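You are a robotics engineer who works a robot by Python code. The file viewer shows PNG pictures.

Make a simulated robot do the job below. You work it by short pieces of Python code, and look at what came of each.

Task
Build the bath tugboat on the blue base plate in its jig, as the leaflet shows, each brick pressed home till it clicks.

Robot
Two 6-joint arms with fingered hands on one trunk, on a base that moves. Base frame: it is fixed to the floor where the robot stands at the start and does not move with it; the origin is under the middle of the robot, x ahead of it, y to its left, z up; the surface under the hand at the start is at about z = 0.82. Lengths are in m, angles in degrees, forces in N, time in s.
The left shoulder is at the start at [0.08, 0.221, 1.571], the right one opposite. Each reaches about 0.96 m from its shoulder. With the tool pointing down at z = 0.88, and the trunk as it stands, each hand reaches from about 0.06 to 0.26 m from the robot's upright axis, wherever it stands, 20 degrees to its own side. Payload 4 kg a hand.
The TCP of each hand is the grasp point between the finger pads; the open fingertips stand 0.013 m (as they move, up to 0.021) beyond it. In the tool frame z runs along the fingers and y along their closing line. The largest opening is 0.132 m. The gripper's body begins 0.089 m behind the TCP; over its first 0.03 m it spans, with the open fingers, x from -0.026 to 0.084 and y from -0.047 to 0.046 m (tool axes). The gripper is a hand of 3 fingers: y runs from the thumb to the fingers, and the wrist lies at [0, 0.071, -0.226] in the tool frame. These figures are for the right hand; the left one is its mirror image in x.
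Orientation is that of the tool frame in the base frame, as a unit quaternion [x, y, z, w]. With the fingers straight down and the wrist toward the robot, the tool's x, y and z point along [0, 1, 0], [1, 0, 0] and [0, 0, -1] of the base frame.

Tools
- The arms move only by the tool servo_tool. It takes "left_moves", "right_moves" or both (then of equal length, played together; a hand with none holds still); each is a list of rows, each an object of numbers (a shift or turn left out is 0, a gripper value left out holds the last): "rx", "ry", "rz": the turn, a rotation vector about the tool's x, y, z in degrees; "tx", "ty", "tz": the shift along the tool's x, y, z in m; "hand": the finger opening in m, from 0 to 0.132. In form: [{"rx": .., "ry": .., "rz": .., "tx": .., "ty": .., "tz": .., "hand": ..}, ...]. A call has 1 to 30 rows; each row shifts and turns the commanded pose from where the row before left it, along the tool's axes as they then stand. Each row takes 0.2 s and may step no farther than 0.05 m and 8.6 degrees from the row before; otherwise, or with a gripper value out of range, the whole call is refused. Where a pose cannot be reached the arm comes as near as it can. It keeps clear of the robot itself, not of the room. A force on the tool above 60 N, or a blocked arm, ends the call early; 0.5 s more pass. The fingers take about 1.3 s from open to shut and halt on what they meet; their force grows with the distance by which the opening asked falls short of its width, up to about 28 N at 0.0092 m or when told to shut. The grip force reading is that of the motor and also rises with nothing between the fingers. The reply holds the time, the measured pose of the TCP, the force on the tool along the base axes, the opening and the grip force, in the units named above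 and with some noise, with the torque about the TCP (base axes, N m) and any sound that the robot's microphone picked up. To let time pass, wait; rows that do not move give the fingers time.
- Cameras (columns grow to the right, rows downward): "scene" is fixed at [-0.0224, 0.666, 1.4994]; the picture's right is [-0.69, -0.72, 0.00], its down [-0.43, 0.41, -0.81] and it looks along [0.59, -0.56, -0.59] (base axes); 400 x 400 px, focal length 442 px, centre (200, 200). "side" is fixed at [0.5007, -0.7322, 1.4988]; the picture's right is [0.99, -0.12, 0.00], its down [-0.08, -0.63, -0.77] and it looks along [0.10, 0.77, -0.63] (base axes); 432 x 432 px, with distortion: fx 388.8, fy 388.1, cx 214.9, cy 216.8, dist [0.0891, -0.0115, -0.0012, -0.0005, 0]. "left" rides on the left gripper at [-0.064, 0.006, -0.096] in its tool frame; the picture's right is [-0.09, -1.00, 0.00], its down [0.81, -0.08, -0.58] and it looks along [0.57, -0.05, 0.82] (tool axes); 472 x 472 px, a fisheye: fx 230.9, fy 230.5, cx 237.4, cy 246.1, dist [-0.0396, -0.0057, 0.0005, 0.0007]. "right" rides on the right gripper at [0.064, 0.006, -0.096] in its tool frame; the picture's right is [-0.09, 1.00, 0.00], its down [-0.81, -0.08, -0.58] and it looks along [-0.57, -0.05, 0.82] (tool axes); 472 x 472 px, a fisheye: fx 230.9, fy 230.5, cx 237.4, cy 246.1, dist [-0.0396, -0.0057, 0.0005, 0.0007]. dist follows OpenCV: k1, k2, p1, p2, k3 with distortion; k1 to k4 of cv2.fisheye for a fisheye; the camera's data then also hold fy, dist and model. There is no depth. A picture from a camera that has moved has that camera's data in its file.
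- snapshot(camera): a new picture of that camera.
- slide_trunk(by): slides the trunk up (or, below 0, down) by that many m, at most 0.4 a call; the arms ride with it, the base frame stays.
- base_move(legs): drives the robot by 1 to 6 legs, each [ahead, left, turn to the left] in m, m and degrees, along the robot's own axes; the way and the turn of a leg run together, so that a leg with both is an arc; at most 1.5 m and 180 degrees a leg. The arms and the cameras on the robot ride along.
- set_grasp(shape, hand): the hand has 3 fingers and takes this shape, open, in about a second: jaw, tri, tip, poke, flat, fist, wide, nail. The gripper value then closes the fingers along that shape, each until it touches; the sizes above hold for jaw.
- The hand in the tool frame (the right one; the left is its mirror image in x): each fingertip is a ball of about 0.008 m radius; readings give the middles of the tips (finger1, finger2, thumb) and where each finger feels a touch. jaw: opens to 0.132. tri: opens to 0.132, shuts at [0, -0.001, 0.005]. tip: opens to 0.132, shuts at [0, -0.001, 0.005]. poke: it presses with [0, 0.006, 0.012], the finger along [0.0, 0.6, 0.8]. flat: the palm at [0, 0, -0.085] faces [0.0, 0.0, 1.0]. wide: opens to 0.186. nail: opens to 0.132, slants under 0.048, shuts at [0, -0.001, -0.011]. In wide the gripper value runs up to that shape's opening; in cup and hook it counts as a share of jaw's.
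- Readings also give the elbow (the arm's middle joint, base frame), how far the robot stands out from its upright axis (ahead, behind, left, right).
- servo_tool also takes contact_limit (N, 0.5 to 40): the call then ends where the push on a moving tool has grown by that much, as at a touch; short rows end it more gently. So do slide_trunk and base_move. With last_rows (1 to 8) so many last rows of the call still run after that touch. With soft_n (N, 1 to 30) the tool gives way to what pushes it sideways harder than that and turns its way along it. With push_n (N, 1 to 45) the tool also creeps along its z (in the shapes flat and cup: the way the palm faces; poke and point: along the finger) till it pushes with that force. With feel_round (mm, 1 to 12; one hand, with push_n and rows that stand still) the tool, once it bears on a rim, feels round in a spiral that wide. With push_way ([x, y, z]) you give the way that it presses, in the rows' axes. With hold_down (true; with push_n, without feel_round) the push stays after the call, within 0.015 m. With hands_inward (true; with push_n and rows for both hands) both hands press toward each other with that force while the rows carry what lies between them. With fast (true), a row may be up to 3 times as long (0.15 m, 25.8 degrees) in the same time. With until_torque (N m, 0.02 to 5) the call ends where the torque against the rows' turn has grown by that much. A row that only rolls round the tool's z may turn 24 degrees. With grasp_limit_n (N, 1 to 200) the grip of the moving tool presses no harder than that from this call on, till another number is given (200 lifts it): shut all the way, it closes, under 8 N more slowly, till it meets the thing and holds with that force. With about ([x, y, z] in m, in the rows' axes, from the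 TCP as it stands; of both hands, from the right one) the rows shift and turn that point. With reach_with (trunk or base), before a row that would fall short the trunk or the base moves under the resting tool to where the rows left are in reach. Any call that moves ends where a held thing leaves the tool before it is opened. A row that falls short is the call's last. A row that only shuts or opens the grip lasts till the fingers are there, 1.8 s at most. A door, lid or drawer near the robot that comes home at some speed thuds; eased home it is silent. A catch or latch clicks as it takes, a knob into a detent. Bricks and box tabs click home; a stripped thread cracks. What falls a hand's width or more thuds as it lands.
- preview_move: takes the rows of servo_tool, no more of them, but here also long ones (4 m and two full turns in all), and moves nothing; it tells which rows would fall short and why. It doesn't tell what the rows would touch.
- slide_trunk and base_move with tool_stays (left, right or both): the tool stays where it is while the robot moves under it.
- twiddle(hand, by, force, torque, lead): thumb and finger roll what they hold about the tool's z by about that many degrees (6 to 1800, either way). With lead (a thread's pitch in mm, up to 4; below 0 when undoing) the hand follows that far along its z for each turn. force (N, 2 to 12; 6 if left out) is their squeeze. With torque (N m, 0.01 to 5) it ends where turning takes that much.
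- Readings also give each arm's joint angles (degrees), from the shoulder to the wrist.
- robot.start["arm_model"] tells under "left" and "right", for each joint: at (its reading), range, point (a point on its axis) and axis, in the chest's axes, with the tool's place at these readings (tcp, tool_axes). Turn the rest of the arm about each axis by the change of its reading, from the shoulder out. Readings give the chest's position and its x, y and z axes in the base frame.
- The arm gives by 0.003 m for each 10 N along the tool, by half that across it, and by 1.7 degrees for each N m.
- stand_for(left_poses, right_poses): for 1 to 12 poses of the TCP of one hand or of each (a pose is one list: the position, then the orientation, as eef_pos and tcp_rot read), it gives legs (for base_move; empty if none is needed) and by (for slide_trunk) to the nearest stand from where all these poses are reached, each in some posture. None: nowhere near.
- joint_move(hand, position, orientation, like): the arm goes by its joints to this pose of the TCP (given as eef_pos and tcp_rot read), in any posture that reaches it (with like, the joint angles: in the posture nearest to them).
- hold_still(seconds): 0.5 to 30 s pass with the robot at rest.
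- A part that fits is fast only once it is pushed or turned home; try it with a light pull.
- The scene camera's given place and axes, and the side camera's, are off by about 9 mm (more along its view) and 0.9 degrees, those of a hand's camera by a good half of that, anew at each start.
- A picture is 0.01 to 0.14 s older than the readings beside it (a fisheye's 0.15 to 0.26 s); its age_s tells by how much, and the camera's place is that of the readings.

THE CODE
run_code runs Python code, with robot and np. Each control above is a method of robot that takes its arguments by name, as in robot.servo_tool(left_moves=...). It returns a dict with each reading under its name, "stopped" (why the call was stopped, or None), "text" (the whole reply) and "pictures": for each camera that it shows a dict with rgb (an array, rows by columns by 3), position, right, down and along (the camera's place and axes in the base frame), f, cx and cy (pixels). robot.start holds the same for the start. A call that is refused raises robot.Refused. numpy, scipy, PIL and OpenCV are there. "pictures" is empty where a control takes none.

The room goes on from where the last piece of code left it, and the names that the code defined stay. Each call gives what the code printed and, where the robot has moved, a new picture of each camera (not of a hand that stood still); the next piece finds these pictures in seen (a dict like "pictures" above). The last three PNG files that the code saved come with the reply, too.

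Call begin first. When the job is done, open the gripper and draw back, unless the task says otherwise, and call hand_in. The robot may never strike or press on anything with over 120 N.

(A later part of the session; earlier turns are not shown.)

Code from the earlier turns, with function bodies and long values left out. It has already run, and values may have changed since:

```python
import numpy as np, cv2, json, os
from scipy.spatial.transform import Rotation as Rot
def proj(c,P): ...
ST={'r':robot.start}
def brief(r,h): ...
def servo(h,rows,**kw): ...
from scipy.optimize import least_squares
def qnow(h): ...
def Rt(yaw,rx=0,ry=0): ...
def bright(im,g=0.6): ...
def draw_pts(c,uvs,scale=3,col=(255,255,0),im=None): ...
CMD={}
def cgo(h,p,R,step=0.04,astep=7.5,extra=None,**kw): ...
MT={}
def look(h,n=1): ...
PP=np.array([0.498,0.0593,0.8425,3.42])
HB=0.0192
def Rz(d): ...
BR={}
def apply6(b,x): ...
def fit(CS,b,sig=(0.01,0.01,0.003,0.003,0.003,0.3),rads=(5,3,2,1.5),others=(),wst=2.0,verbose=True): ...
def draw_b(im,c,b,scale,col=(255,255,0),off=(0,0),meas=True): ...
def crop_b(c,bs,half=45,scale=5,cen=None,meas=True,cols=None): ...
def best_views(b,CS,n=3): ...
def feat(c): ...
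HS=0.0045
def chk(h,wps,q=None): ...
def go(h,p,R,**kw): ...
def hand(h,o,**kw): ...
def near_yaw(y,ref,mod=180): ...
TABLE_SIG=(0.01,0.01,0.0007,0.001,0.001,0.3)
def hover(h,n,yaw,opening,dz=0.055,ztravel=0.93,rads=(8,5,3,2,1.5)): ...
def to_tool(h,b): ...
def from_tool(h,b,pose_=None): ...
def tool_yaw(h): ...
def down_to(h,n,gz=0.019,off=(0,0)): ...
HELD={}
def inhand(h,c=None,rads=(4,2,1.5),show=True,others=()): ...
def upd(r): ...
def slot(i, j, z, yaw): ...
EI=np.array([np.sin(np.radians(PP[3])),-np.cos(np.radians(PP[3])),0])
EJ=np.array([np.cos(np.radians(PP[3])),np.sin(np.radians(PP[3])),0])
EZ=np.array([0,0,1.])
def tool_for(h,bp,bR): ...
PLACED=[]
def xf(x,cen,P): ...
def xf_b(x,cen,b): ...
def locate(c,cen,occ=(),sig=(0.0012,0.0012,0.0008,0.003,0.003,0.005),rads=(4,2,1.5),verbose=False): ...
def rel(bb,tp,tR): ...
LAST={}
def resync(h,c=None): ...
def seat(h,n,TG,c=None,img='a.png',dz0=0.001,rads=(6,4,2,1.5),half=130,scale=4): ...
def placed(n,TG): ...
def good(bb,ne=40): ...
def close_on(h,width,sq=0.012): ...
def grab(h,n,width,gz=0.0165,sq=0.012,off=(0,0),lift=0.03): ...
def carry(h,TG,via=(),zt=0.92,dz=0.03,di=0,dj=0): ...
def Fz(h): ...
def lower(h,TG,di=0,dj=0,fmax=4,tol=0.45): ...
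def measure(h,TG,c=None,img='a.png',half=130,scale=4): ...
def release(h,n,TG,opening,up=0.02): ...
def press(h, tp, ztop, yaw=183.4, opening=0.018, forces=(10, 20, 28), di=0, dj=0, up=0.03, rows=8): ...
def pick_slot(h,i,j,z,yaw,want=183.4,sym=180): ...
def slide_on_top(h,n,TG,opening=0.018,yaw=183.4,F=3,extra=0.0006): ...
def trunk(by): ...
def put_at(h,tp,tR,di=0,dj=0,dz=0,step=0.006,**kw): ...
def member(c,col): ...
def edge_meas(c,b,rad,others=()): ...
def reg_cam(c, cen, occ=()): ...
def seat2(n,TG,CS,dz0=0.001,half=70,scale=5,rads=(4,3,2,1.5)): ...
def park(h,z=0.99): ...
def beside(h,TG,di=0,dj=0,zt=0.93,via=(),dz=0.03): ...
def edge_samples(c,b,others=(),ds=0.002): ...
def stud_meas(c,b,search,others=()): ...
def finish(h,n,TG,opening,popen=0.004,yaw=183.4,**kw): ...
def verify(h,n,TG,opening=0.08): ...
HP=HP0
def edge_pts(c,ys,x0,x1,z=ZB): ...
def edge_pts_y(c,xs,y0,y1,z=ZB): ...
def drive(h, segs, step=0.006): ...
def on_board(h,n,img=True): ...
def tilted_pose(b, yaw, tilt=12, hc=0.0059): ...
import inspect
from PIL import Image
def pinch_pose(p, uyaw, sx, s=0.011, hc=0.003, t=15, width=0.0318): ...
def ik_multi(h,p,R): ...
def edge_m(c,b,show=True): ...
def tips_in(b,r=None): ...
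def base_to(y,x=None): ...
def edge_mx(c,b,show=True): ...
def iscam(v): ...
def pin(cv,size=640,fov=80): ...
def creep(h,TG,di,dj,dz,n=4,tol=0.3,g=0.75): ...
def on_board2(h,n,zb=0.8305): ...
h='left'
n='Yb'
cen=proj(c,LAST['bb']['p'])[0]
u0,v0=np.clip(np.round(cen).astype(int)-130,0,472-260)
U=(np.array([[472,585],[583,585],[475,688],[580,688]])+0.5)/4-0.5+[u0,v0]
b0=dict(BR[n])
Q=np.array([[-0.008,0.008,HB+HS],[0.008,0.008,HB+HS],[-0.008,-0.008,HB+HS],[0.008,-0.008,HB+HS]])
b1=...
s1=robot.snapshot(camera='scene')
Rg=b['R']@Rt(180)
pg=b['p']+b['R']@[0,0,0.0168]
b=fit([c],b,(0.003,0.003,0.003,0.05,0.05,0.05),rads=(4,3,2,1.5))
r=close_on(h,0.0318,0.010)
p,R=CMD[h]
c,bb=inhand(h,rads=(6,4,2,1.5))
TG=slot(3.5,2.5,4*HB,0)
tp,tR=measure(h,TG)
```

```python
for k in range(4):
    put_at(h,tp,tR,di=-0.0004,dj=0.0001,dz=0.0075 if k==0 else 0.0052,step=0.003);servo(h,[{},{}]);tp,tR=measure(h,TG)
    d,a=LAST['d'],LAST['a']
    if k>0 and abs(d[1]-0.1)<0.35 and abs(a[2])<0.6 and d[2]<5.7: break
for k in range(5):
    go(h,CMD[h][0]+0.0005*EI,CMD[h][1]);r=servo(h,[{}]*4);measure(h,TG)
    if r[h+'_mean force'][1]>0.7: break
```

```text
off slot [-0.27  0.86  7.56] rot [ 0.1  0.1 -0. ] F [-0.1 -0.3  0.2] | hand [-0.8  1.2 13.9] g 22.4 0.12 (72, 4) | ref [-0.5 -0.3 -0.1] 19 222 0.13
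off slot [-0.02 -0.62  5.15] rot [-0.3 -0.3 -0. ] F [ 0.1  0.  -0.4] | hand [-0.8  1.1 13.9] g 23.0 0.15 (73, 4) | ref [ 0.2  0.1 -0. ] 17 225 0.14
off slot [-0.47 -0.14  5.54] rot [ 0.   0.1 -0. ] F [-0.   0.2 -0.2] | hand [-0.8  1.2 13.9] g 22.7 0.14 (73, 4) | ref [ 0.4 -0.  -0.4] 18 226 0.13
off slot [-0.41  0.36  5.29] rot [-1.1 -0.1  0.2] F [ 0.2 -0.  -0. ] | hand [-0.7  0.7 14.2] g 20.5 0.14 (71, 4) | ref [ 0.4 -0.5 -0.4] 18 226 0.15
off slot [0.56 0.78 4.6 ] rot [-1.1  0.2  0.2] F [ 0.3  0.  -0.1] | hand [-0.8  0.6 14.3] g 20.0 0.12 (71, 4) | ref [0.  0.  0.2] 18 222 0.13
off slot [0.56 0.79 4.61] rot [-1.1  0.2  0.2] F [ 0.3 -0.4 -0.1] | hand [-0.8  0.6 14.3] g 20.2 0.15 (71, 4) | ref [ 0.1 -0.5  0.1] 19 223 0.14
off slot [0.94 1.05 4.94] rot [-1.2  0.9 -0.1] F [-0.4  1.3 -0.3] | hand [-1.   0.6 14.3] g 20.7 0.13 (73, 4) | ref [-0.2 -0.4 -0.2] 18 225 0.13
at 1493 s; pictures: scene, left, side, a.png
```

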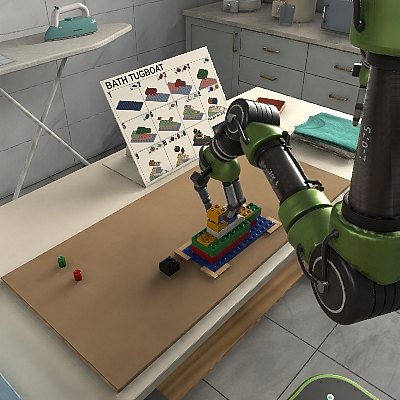

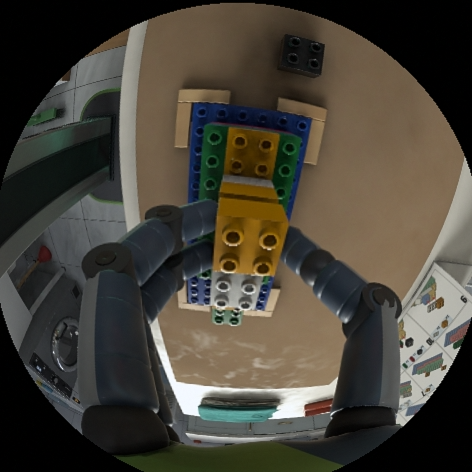

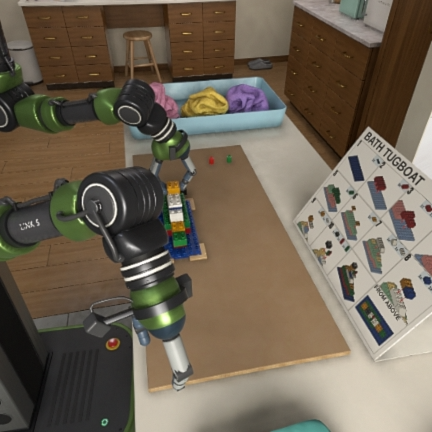

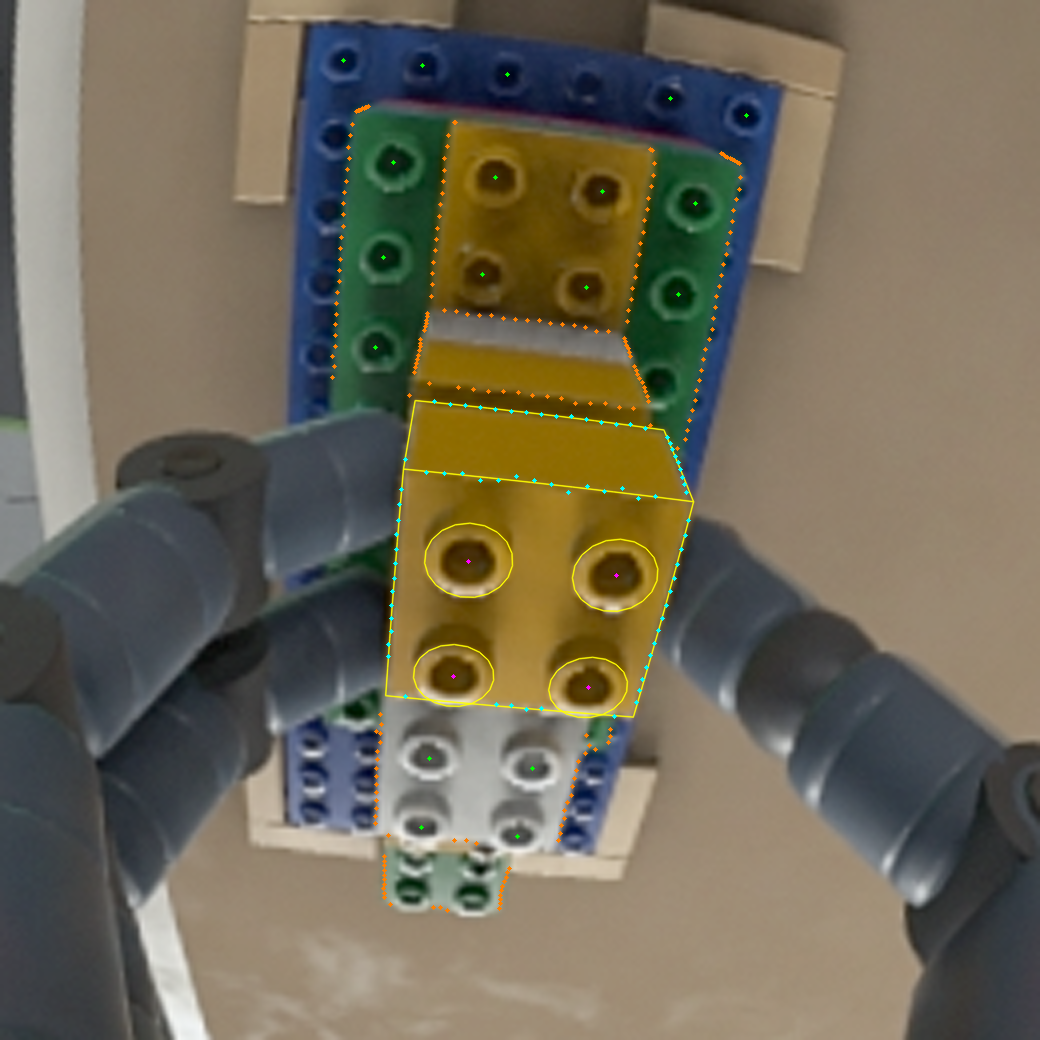

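```python
creep(h,TG,0.65,0.1,5.0,n=4,tol=0.35,g=0.7)
for k in range(4):
    d=LAST['d']
    go(h,CMD[h][0]-[0,0,0.001]-0.4e-3*((d[0]-0.65)*EI+(d[1]-0.1)*EJ),CMD[h][1]);servo(h,[{},{}]);measure(h,TG)
    if Fz(h)>2.5 or LAST['d'][2]<2.5 or np.abs(LAST['a'][:2]).max()>2.5: break
```

```text
off slot [0.98 0.68 5.37] rot [-1.1  0.6 -0. ] F [-0.   1.3 -0.1] | hand [-0.9  0.6 14.3] g 20.6 0.13 (72, 4) | ref [-0.5 -0.3 -0.5] 19 224 0.13
off slot [0.87 0.34 4.86] rot [-1.4  0.6 -0.1] F [0.1 1.6 0.4] | hand [-1.   0.6 14.2] g 20.9 0.13 (73, 4) | ref [-0.6 -0.1 -0.1] 19 223 0.13
off slot [0.96 0.09 4.2 ] rot [-1.1  0.5 -0.1] F [0.4 1.2 0.2] | hand [-0.9  0.6 14.3] g 20.4 0.13 (72, 4) | ref [-0.4  0.  -0.6] 18 225 0.13
off slot [0.67 0.13 3.33] rot [-0.9  0.8 -0.1] F [ 1.3 -0.1  0.6] | hand [-0.9  0.5 14.4] g 19.2 0.12 (71, 4) | ref [-0.3 -0.2 -0.8] 17 228 0.13
off slot [0.61 0.11 3.06] rot [-0.9 -0.1 -0.1] F [-0.7 -0.5  2.6] | hand [-0.8  0.6 14.1] g 20.3 0.11 (71, 4) | ref [-0.4 -0.3 -1.2] 17 228 0.13
at 1500 s; pictures: scene, side, a.png
```

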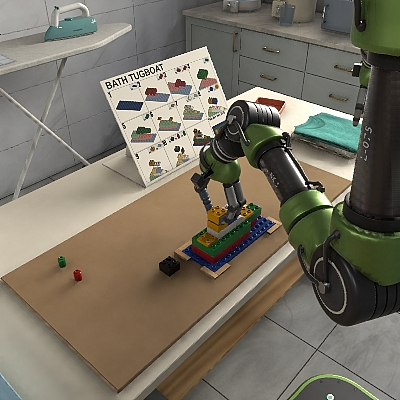

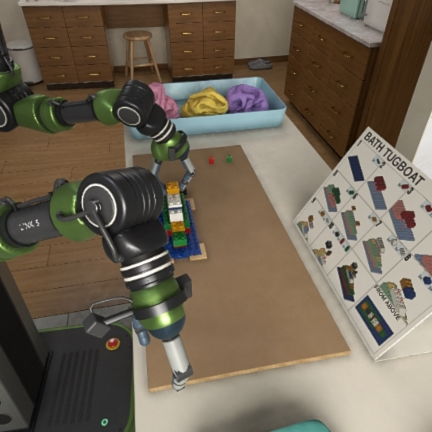

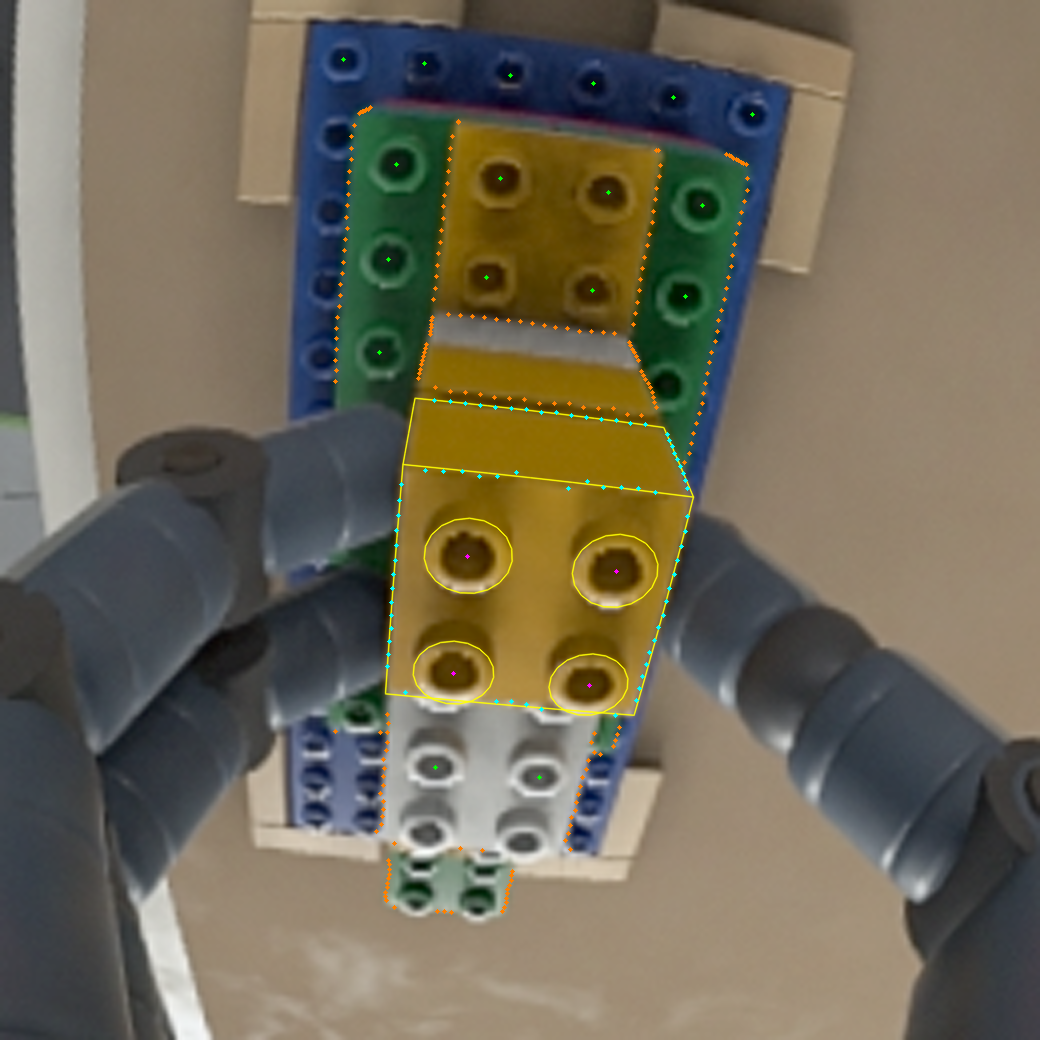

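```python
src=inspect.getsource(press).replace("    r=servo(h,[{'tz':-0.006}","    if r[h+'_grip_force']>1.5: servo(h,[{'tz':-0.002},{'hand':opening+0.012},{}])\n    r=servo(h,[{'tz':-0.006}").replace("if r['stopped']: break","if r['stopped'] or r[h+'_grip_force']>3: break")
exec(src)
finish(h,n,TG,0.046,forces=(10,17))
print([b['n'] for b in PLACED])
```

```text
t=1501.4 left p=[0.4972 0.1068 0.931 ] yaw=-175.4 z=[-0.025   0.023  -0.9994] F=[-0.4, -0.4, -0.4] T=[0.03, -0.02, 0.01] open=0.046 g=0.0 stop=None
Yb off slot (i,j,z) mm [0.46 0.15 3.34] rot [-0.94 -0.06 -0.08] res 0.14 (84, 4) | ref [-0.7 -1.  -0.1] 22 254 0.12
t=1509.9 left p=[0.495  0.1073 0.9543] yaw=-176.4 z=[ 0.0043 -0.0013 -1.    ] F=[1.0, 0.0, 9.6] T=[0.02, -0.02, 0.01] open=0.004 g=0.1 stop=None
   [heard] click
t=1512.2 left p=[0.4952 0.1087 0.9534] yaw=-176.4 z=[ 0.0071 -0.0012 -1.    ] F=[-1.0, 3.0, 17.2] T=[0.05, -0.02, 0.02] open=0.0037 g=0.0 stop=None
CLICK
Yb off slot (i,j,z) mm [-0.06  0.04  0.16] rot [-0.57  0.64 -0.08] res 0.15 (71, 4) | ref [0.4 0.7 0.9] 26 314 0.13
home
['Ra', 'Rb', 'Rc', 'Rd', 'R3', 'Ga', 'Gb', 'Ge', 'Gd', 'Gc', 'Pb', 'Pa', 'W', 'S', 'Ya', 'B', 'WP', 'Yb']
at 1515 s; pictures: scene, left, side, a.png
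```

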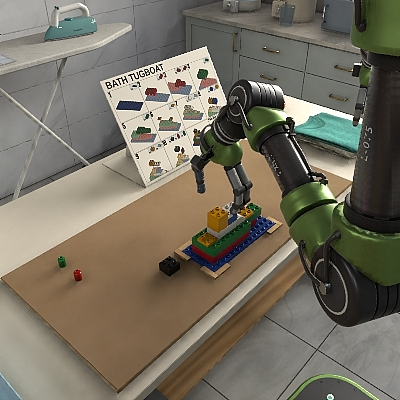

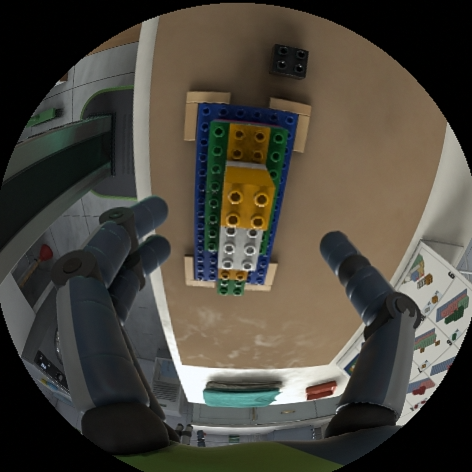

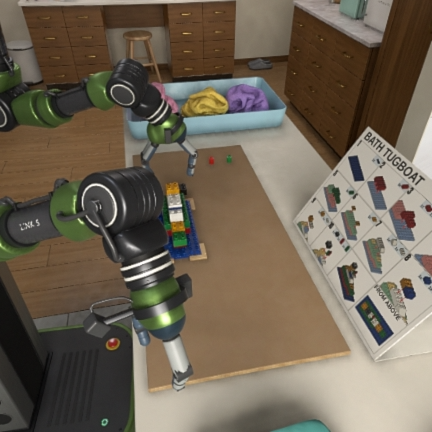

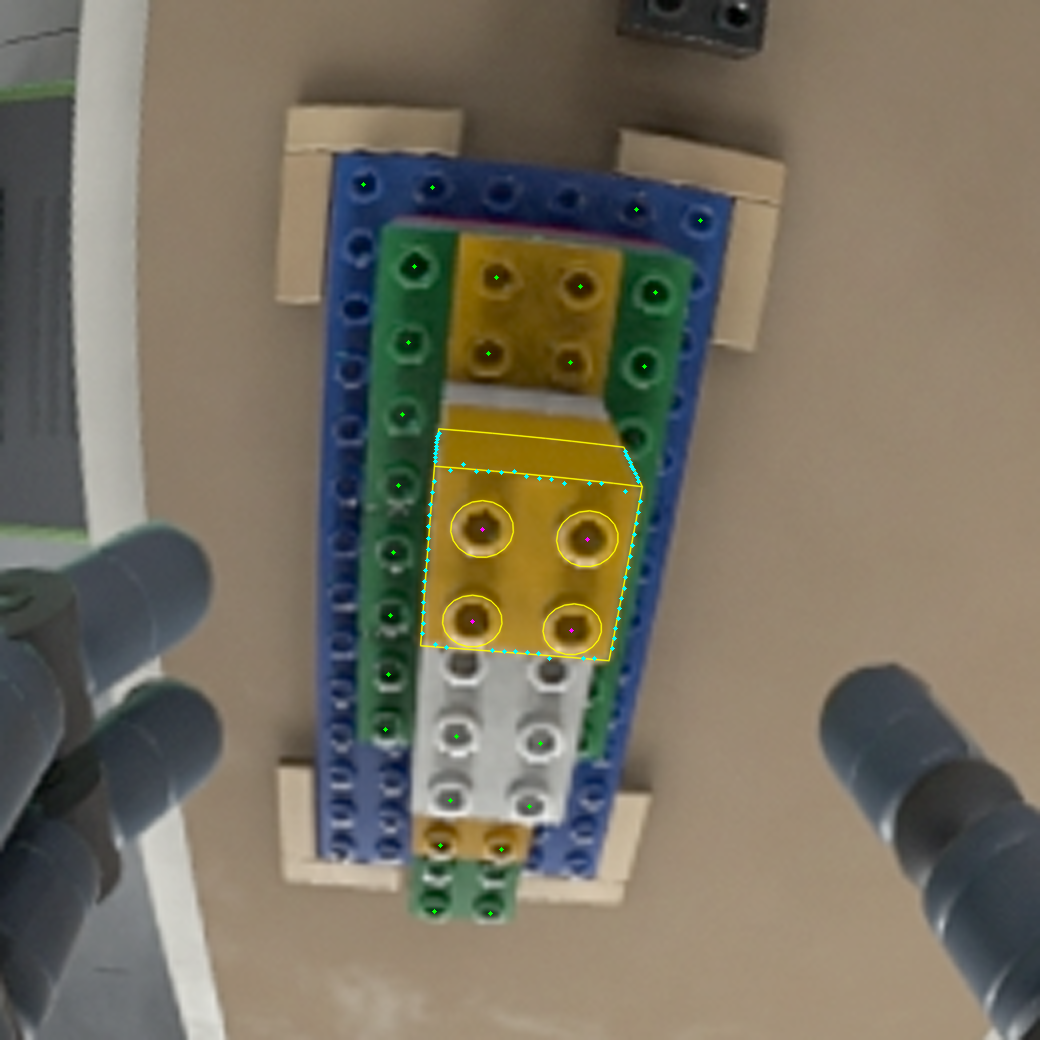

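```python
n='Lr'
p,R=CMD[h];go(h,[p[0],p[1],0.99],R)
go(h,[0.56,0.27,0.99],Rt(225))
c=hover(h,n,235,0.040,dz=0.05,ztravel=0.95)
c=look(h,3);bb=fit([c],BR[n],TABLE_SIG,rads=(3,2,1.5));BR[n]=bb
cen=proj(c,bb['p']+[0,0,0.01])[0].astype(int)
Image.fromarray(np.hstack([crop_b(c,[bb],35,9),cv2.resize(bright(c['rgb'][cen[1]-35:cen[1]+35,cen[0]-35:cen[0]+35],0.7),None,fx=9,fy=9,interpolation=cv2.INTER_CUBIC)])).save('a.png')
print(qnow(h))
```

```text
cmd err (array([ 1. ,  0.7, -1.6]), array([ 0.1 ,  0.27, -0.14]))
Lr [0.6289 0.3804 0.8314] yaw -44.6 up [-0.  0.] res 0.12 (37, 1)
Lr [0.6289 0.3803 0.8312] yaw -37.7 up [-0.  0.] res 0.15 (38, 1)
[  13.6    7.8    0.    87.1  -27.9  -65.5 -133.9]
at 1523 s; pictures: scene, left, side, a.png
```

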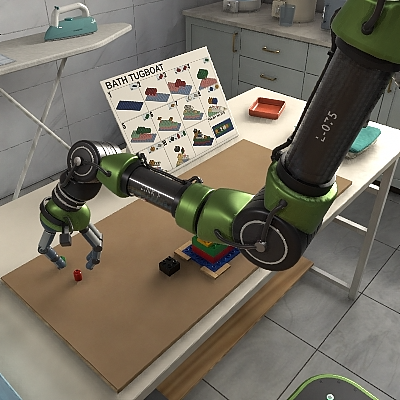

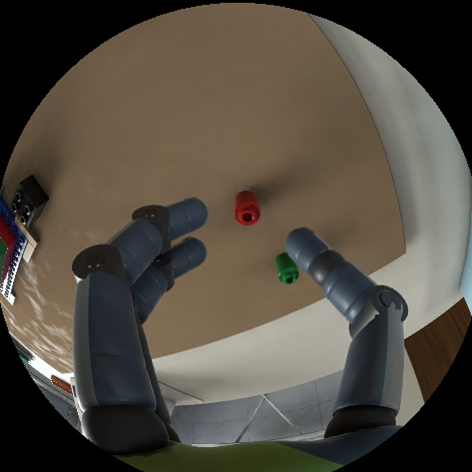

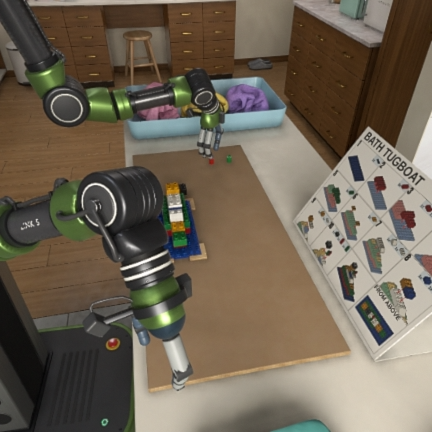

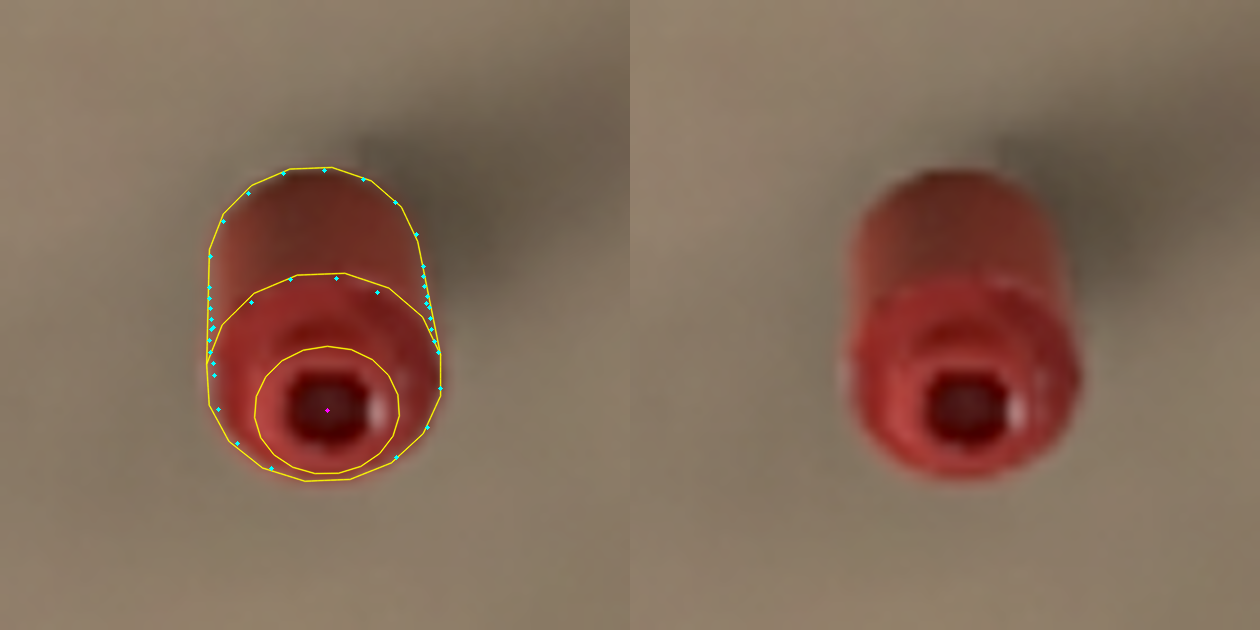

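```python
hand(h,0.024)
c=down_to(h,n,0.0178,off=(0,-0.0019))
b=BR[n];print(tips_in(b),ST['r'].get(h+'_touch'))
t=to_tool(h,b)
if np.hypot(t['p'][0],t['p'][1]-0.0019)>0.0006:
    go(h,CMD[h][0]+CMD[h][1]@[t['p'][0],t['p'][1]-0.0019,0],CMD[h][1]);c=look(h);b=fit([c],b,TABLE_SIG,rads=(3,2,1.5));BR[n]=b
HELD[h]=to_tool(h,b);print(HELD[h]['p']*1000)
for o in (0.015,0.011,0.0075,0.004):
    r=servo(h,[{'hand':o},{},{}]);print(o,r['stopped'],r[h+'_opening'],r[h+'_grip_force'],r[h+'_mean force'],r.get(h+'_touch'))
r=cgo(h,CMD[h][0]+[0,0,0.012],CMD[h][1],step=0.004);print(r['stopped'],r[h+'_opening'],r[h+'_grip_force'],r[h+'_fingertips'],r.get(h+'_touch'))
c,bb=inhand(h,rads=(4,3,2,1.5));print(tips_in(bb),np.degrees(bb['R'][:2,2]))
Image.fromarray(crop_b(c,[bb],55,8)).save('a.png')
```

```text
t=1526.1 left p=[0.6319 0.3822 0.8478] yaw=-125.2 z=[-0.0057  0.0018 -1.    ] F=[0.2, -0.7, -0.6] T=[0.02, -0.01, 0.03] open=0.0238 g=0.2 stop=None
Lr [0.6285 0.3813 0.831 ] yaw -31.2 up [-0.  0.] res 0.15 (35, 1)
in tool mm [-0.8505  1.3472 17.9407]
[[-12.1 -17.7  12.8]
 [ 12.2 -18.5  13.7]
 [  1.9  22.3  14.1]] None
Lr [0.6295 0.381  0.8311] yaw -36.7 up [-0.  0.] res 0.12 (36, 1)
[ 0.9797  1.5047 17.8919]
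0.015 None 0.0162 0.0 [0.0, -0.14, -0.09] None
0.011 None 0.0113 3.2 [-0.29, 0.04, -0.03] [[-0.0075, 0.0079, 0.0034], [0.0071, 0.0071, 0.0042], [-0.0005, -0.0043, 0.0035]]
0.0075 None 0.0102 5.9 [0.21, -0.14, -0.11] [[-0.0058, 0.0079, 0.0035], [0.0072, 0.0068, 0.0041], [0.0007, -0.0052, 0.0035]]
0.004 None 0.0076 9.3 [0.35, -0.03, 0.76] [[-0.006, 0.0083, 0.0049], [0.0069, 0.007, 0.0077], [-0.0004, -0.0032, 0.003]]
None 0.0085 12.7 [[-0.0114, 0.0098, 0.0054], [0.0114, 0.0086, 0.0039], [0.0004, -0.0101, 0.002]] [[-0.0059, 0.0078, 0.0046], [0.0071, 0.0069, 0.0065], [0.0003, -0.0037, 0.0034]]
in hand Lr mm [ 1.6  3.6 17.7] up [ 0.5 -0.1] yaw 1.6 res 0.04 (6, 0) open 0.008 g 12.8
[[-12.9  -6.6  12.2]
 [  9.9  -4.7  13.9]
 [ -1.7  13.6  15.7]] [ 0.4446 -0.2346]
at 1535 s; pictures: scene, left, side, a.png
```

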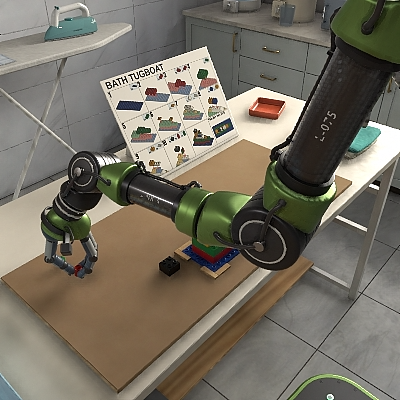

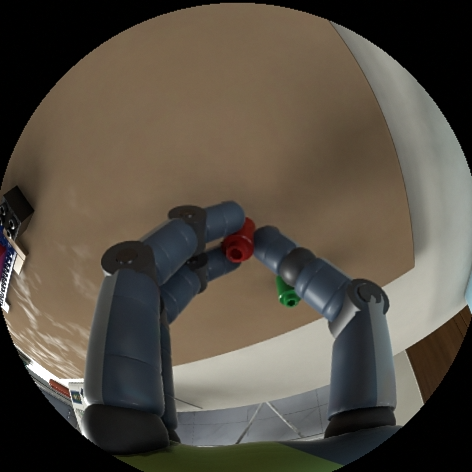

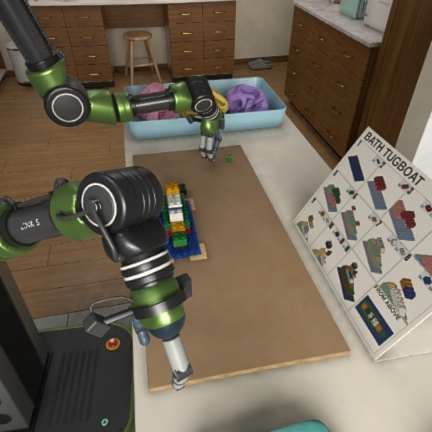

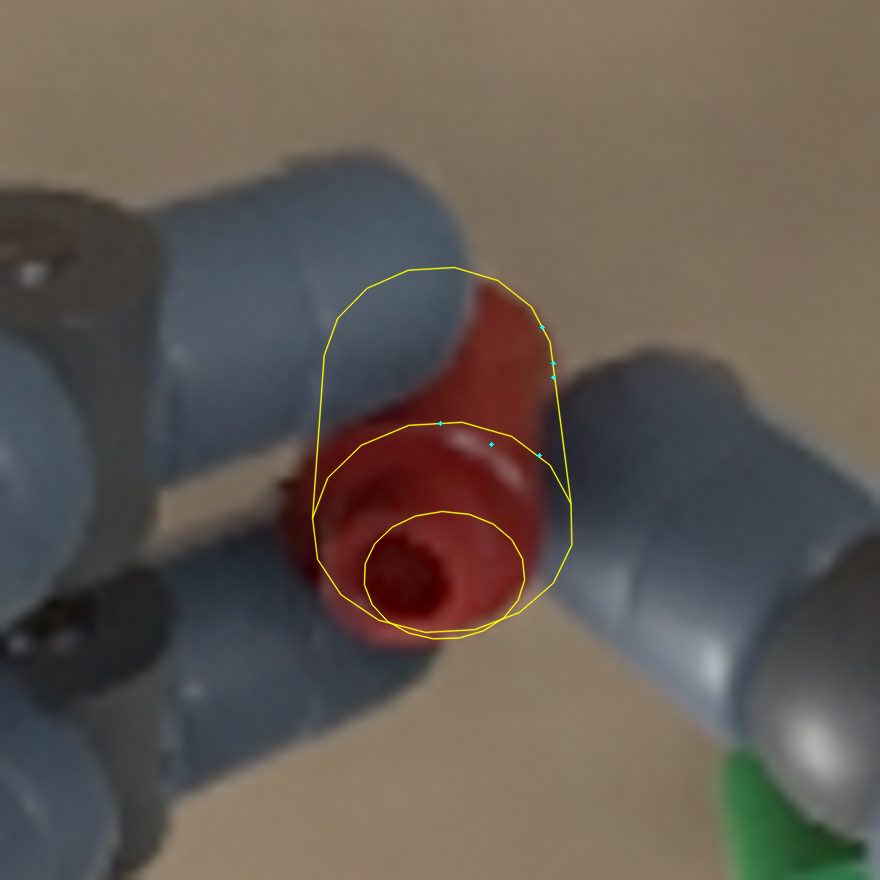

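```python
from scipy.spatial import ConvexHull
TH=np.linspace(0,2*np.pi,40,endpoint=False);CIRC=np.stack([np.cos(TH),np.sin(TH),0*TH],1)
def sd_poly(P,X):
    H=ConvexHull(P);return (X@H.equations[:,:2].T+H.equations[:,2]).max(1)
def rsil(c,p,R,X):
    body=proj(c,p+np.r_[CIRC*0.0078,CIRC*0.0078+[0,0,HB]]@R.T);st=proj(c,p+np.r_[CIRC*0.0047+[0,0,HB],CIRC*0.0047+[0,0,HB+HS]]@R.T)
    return np.minimum(sd_poly(body,X),sd_poly(st,X))
def rclass(c,col):
    I=c['rgb'].astype(float)+4;Rr,G,B=I[...,0],I[...,1],I[...,2]
    s=np.log(Rr/G) if col=='r' else np.log(G/Rr)
    own=np.clip((s-0.3)/0.3,0,1) if col=='r' else np.clip((s-0.1)/0.35,0,1)
    fing=((B>Rr*1.04)&(B>G*0.98))|((np.abs(np.log(Rr/B))<0.12)&(I.mean(-1)<75))
    return own,cv2.dilate(fing.astype(np.uint8),np.ones((3,3),np.uint8))>0
def rfit(c,b,sig=(0.003,0.003,0.001,0.2,0.2),hole=True):
    own,fing=rclass(c,b['col']);cen=proj(c,b['p']+b['R']@[0,0,0.011])[0].astype(int)
    uu,vv=np.meshgrid(np.arange(cen[0]-34,cen[0]+35),np.arange(cen[1]-40,cen[1]+41));X=np.c_[uu.ravel(),vv.ravel()].astype(float)
    o=own[vv.ravel(),uu.ravel()];f=fing[vv.ravel(),uu.ravel()]&(o<0.6)
    piv=b['p']+b['R']@[0,0,0.013]
    def pose(x):
        R=Rot.from_rotvec([x[3],x[4],0]).as_matrix()@b['R'];return piv+x[:3]-R@[0,0,0.013],R
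    x=np.zeros(5);hl=None
    for w,band in ((2.5,9),(1.2,4),(0.7,2.5)):
        p,R=pose(x);m=(np.abs(rsil(c,p,R,X))<band)&~f
        if hole and w<2:
            t=proj(c,p+R@[0,0,HB+HS])[0];ch=c['rgb'][vv.ravel(),uu.ravel(),0 if b['col']=='r' else 1].astype(float)
            for it in range(4):
                d=np.hypot(*(X-t).T);k=d<8.5;lo,hi=np.percentile(ch[k],8),np.percentile(ch[k],85);wt=np.clip(((lo+hi)/2-ch[k])/(0.25*(hi-lo)+1e-6)+0.5,0,1);t=(X[k]*wt[:,None]).sum(0)/wt.sum()
            hl=t
        def fn(x):
            p,R=pose(x);r=[1/(1+np.exp(np.clip(rsil(c,p,R,X[m])/w*2,-30,30)))-o[m],x/np.array(sig)*0.6]
            if hl is not None: r.append((proj(c,p+R@[0,0,HB+HS])[0]-hl)*1.5)
            return np.concatenate(r)
        s=least_squares(fn,x,loss='soft_l1',f_scale=0.4,x_scale=[1e-3]*3+[0.05]*2);x=s.x
    bb=dict(b);bb.pop('M',None);bb['p'],bb['R']=pose(x);bb['res']=float(np.sqrt(np.mean(s.fun**2)));bb['nm']=(int(m.sum()),1);bb['hl']=hl
    return bb
def rhand(h,c=None,img=True):
    c=c or look(h,2);bb=rfit(c,from_tool(h,HELD[h],c['cmd']));HELD[h]=t=to_tool(h,bb)
    print('in hand',np.round(t['p']*1000,1),'up',np.round(np.degrees(t['R'][:2,2]),1),'res %.2f'%bb['res'],bb['nm'],'g',ST['r'][h+'_grip_force'])
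    if img: Image.fromarray(crop_b(c,[bb],55,8,meas=False)).save('a.png')
    return c,bb
for k in range(2): c,bb=rhand(h,c)
for k in range(3):
    servo(h,[{}]*8);c,bb=rhand(h)
```

```text
in hand [ 0.6  3.4 15.6] up [1.5 6.9] res 0.19 (318, 1) g 12.8
in hand [ 0.4  3.5 15.2] up [1.2 6.8] res 0.18 (317, 1) g 12.8
in hand [-0.2  3.7 14.6] up [1.5 6.8] res 0.16 (326, 1) g 12.0
in hand [-0.3  3.7 14.4] up [1.3 6.8] res 0.16 (321, 1) g 11.7
in hand [-0.3  3.8 14.3] up [1.2 6.8] res 0.14 (315, 1) g 11.6
at 1543 s; pictures: scene, side, a.png
```

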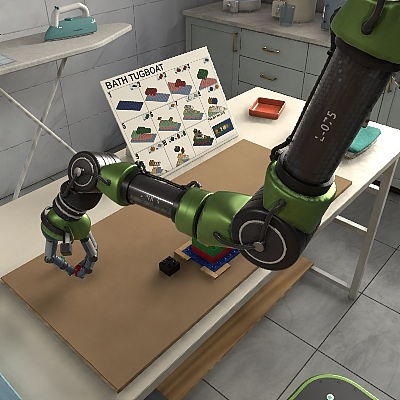

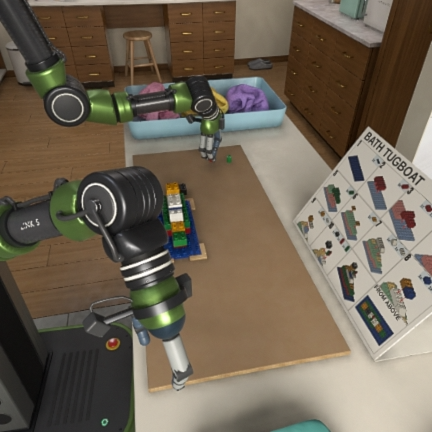

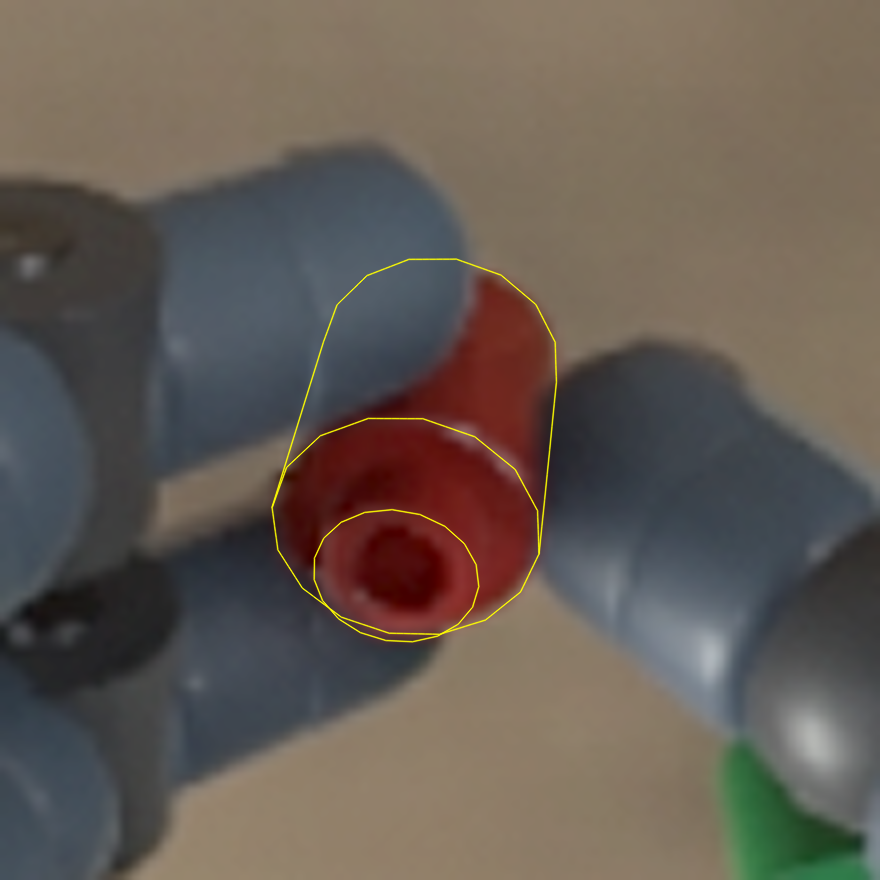

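```python
ZH=0.0165
def rfix(h,c):
    t=dict(HELD[h]);cam=np.array(MT[h][0]) if isinstance(MT[h],tuple) else None
    cp=c['cmd'][1].T@(c['position']-c['cmd'][0])
    t['p']=cp+(t['p']-cp)*(ZH-cp[2])/(t['p'][2]-cp[2]);HELD[h]=t
def rsil(c,p,R,X):
    body=proj(c,p+np.r_[CIRC*0.0080,CIRC*0.0080+[0,0,HB]]@R.T);st=proj(c,p+np.r_[CIRC*0.0048+[0,0,HB],CIRC*0.0048+[0,0,HB+HS]]@R.T)
    return np.minimum(sd_poly(body,X),sd_poly(st,X))
def rtool(h,tp,di=0,dj=0,dz=0,yaw=183.4):
    t=HELD[h];R0=Rt(yaw);up=R0@t['R'][:,2];ax=np.cross(up,[0,0,1.]);R=Rot.from_rotvec(ax/max(np.linalg.norm(ax),1e-9)*np.arccos(np.clip(up[2],-1,1))).as_matrix()@R0
    return tp+di*EI+dj*EJ+dz*EZ-R@t['p'],R
def rmeasure(h,TG,img=True):
    c=look(h,2)
    x,info=locate(c,TG[0],[from_tool(h,HELD[h],c['cmd'])],sig=(0.002,0.002,0.003,0.005,0.005,0.005),rads=(7,4,2,1.5))
    rfix(h,c);bb=rfit(c,from_tool(h,HELD[h],c['cmd']),sig=(0.003,0.003,0.00005,0.1,0.1));HELD[h]=t=to_tool(h,bb)
    tp=xf(x,TG[0],TG[0]);d=np.array([(bb['p']-tp)@e for e in (EI,EJ,EZ)])*1000;a=np.degrees([bb['R'][:,2]@EI,bb['R'][:,2]@EJ])
    print('off',np.round(d,2),'lean i,j',np.round(a,1),'F',np.round(ST['r'].get(h+'_mean force',ST['r'][h+'_force']),1),'| hand',np.round(t['p']*1000,1),np.round(np.degrees(t['R'][:2,2]),1),'g',ST['r'][h+'_grip_force'],'%.2f'%bb['res'],'| ref',np.round(x[:3]*1000,1),info['ns'],info['ne'],'%.2f'%info['res'])
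    LAST.update(c=c,bb=bb,x=x,tp=tp,d=d,a=a)
    if img:
        half=80;cen=proj(c,bb['p'])[0];u0,v0=np.clip(np.round(cen).astype(int)-half,0,472-2*half)
        im=crop_b(c,[bb],half,6,cen=cen,meas=False);draw_pts(None,info['SU']-[u0,v0],6,(0,255,0),im);Image.fromarray(im).save('a.png')
    return tp
rfix(h,c);bb=rfit(c,from_tool(h,HELD[h],c['cmd']),sig=(0.003,0.003,0.00005,0.1,0.1));HELD[h]=to_tool(h,bb);print(HELD[h]['p']*1000,np.degrees(HELD[h]['R'][:2,2]),bb['res'])
TG=slot(6,3,4*HB+HP,0)
p,R=CMD[h];go(h,[p[0]-0.01,p[1]-0.01,0.90],R,step=0.015);go(h,[0.58,0.26,0.985],Rt(215))
p2,R2=rtool(h,TG[0],dz=0.04);go(h,p2,R2,step=0.03)
p2,R2=rtool(h,TG[0],dz=0.022);go(h,p2,R2,step=0.01)
tp=rmeasure(h,TG)
```

```text
[ 0.8921  3.6387 16.4908] [2.6868 6.6776] 0.13974901304139142
off [ 0.43 -1.27 21.46] lean i,j [-5.8  2.5] F [ 0.4 -0.  -0.3] | hand [ 1.5  4.3 16.5] [-3.1  4.2] g 10.4 0.32 | ref [ 0.7 -0.1  0.6] 18 273 0.12
at 1550 s; pictures: scene, left, side, a.png
```

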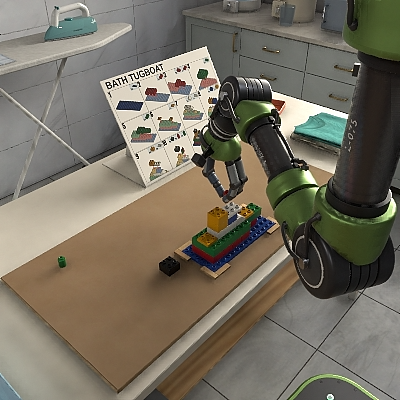

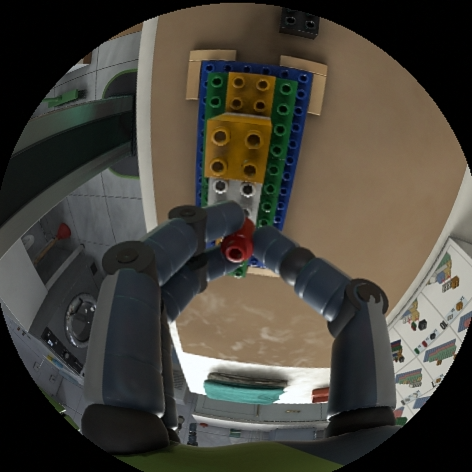

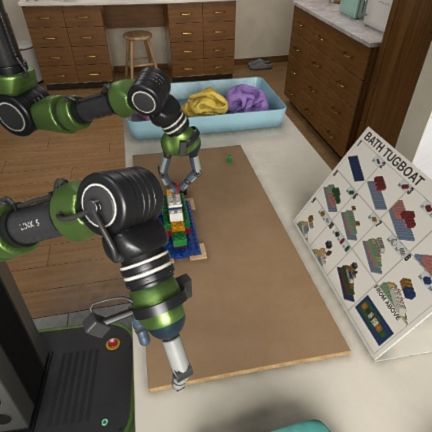

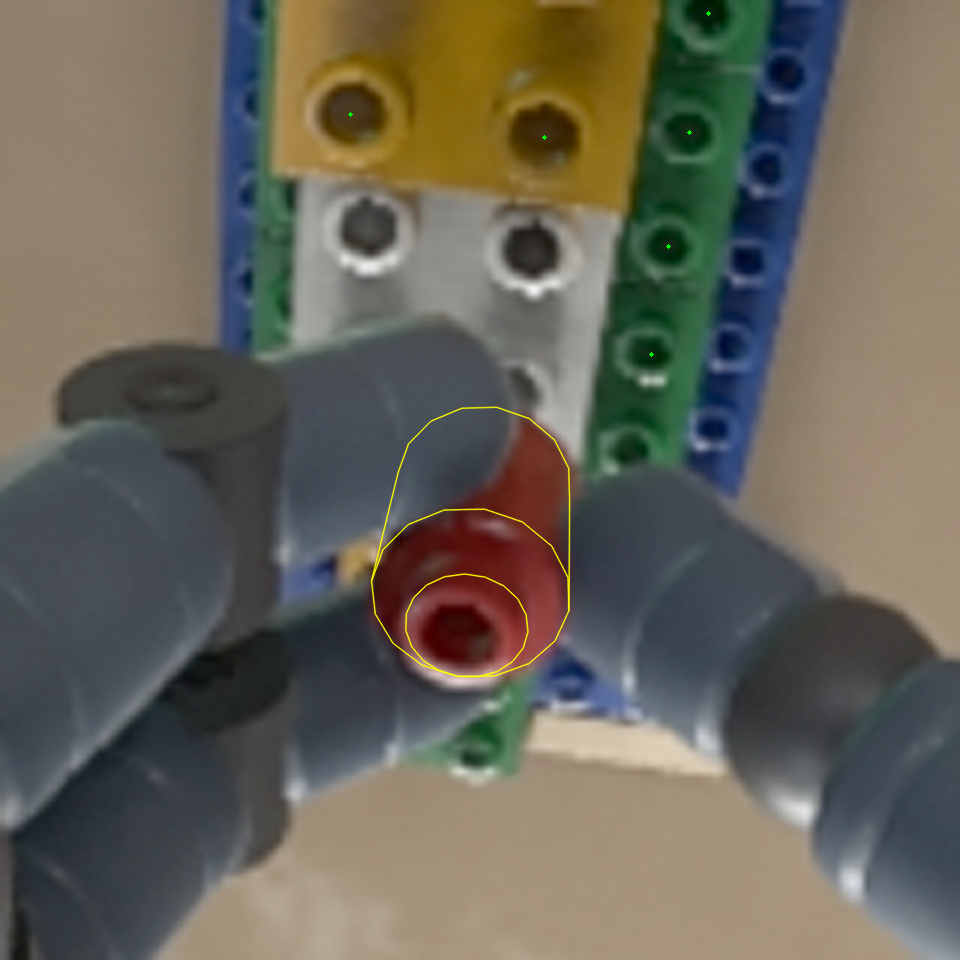

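```python
c0=c;c1=LAST['c']
t0=to_tool(h,bb) if False else None
T0=dict(HELD[h]);T0['p']=np.array([0.0008921,0.0036387,0.0164908]);up=np.array([np.radians(2.69),np.radians(6.68),-1]);up/=np.linalg.norm(up)
ax=np.cross([0,0,-1.],up);T0['R']=Rot.from_rotvec(ax).as_matrix()@np.diag([1,-1,-1.])
ims=[crop_b(cc_,[from_tool(h,T0,cc_['cmd'])],36,8,cen=np.array([240,238]),meas=False) for cc_ in (c0,c1)]
raw=[cv2.resize(bright(cc_['rgb'][202:274,204:276],0.7),None,fx=8,fy=8,interpolation=cv2.INTER_CUBIC) for cc_ in (c0,c1)]
Image.fromarray(np.vstack([np.hstack(ims),np.hstack(raw)])).save('b.png')
```

```text
at 1550 s; pictures: b.png
```

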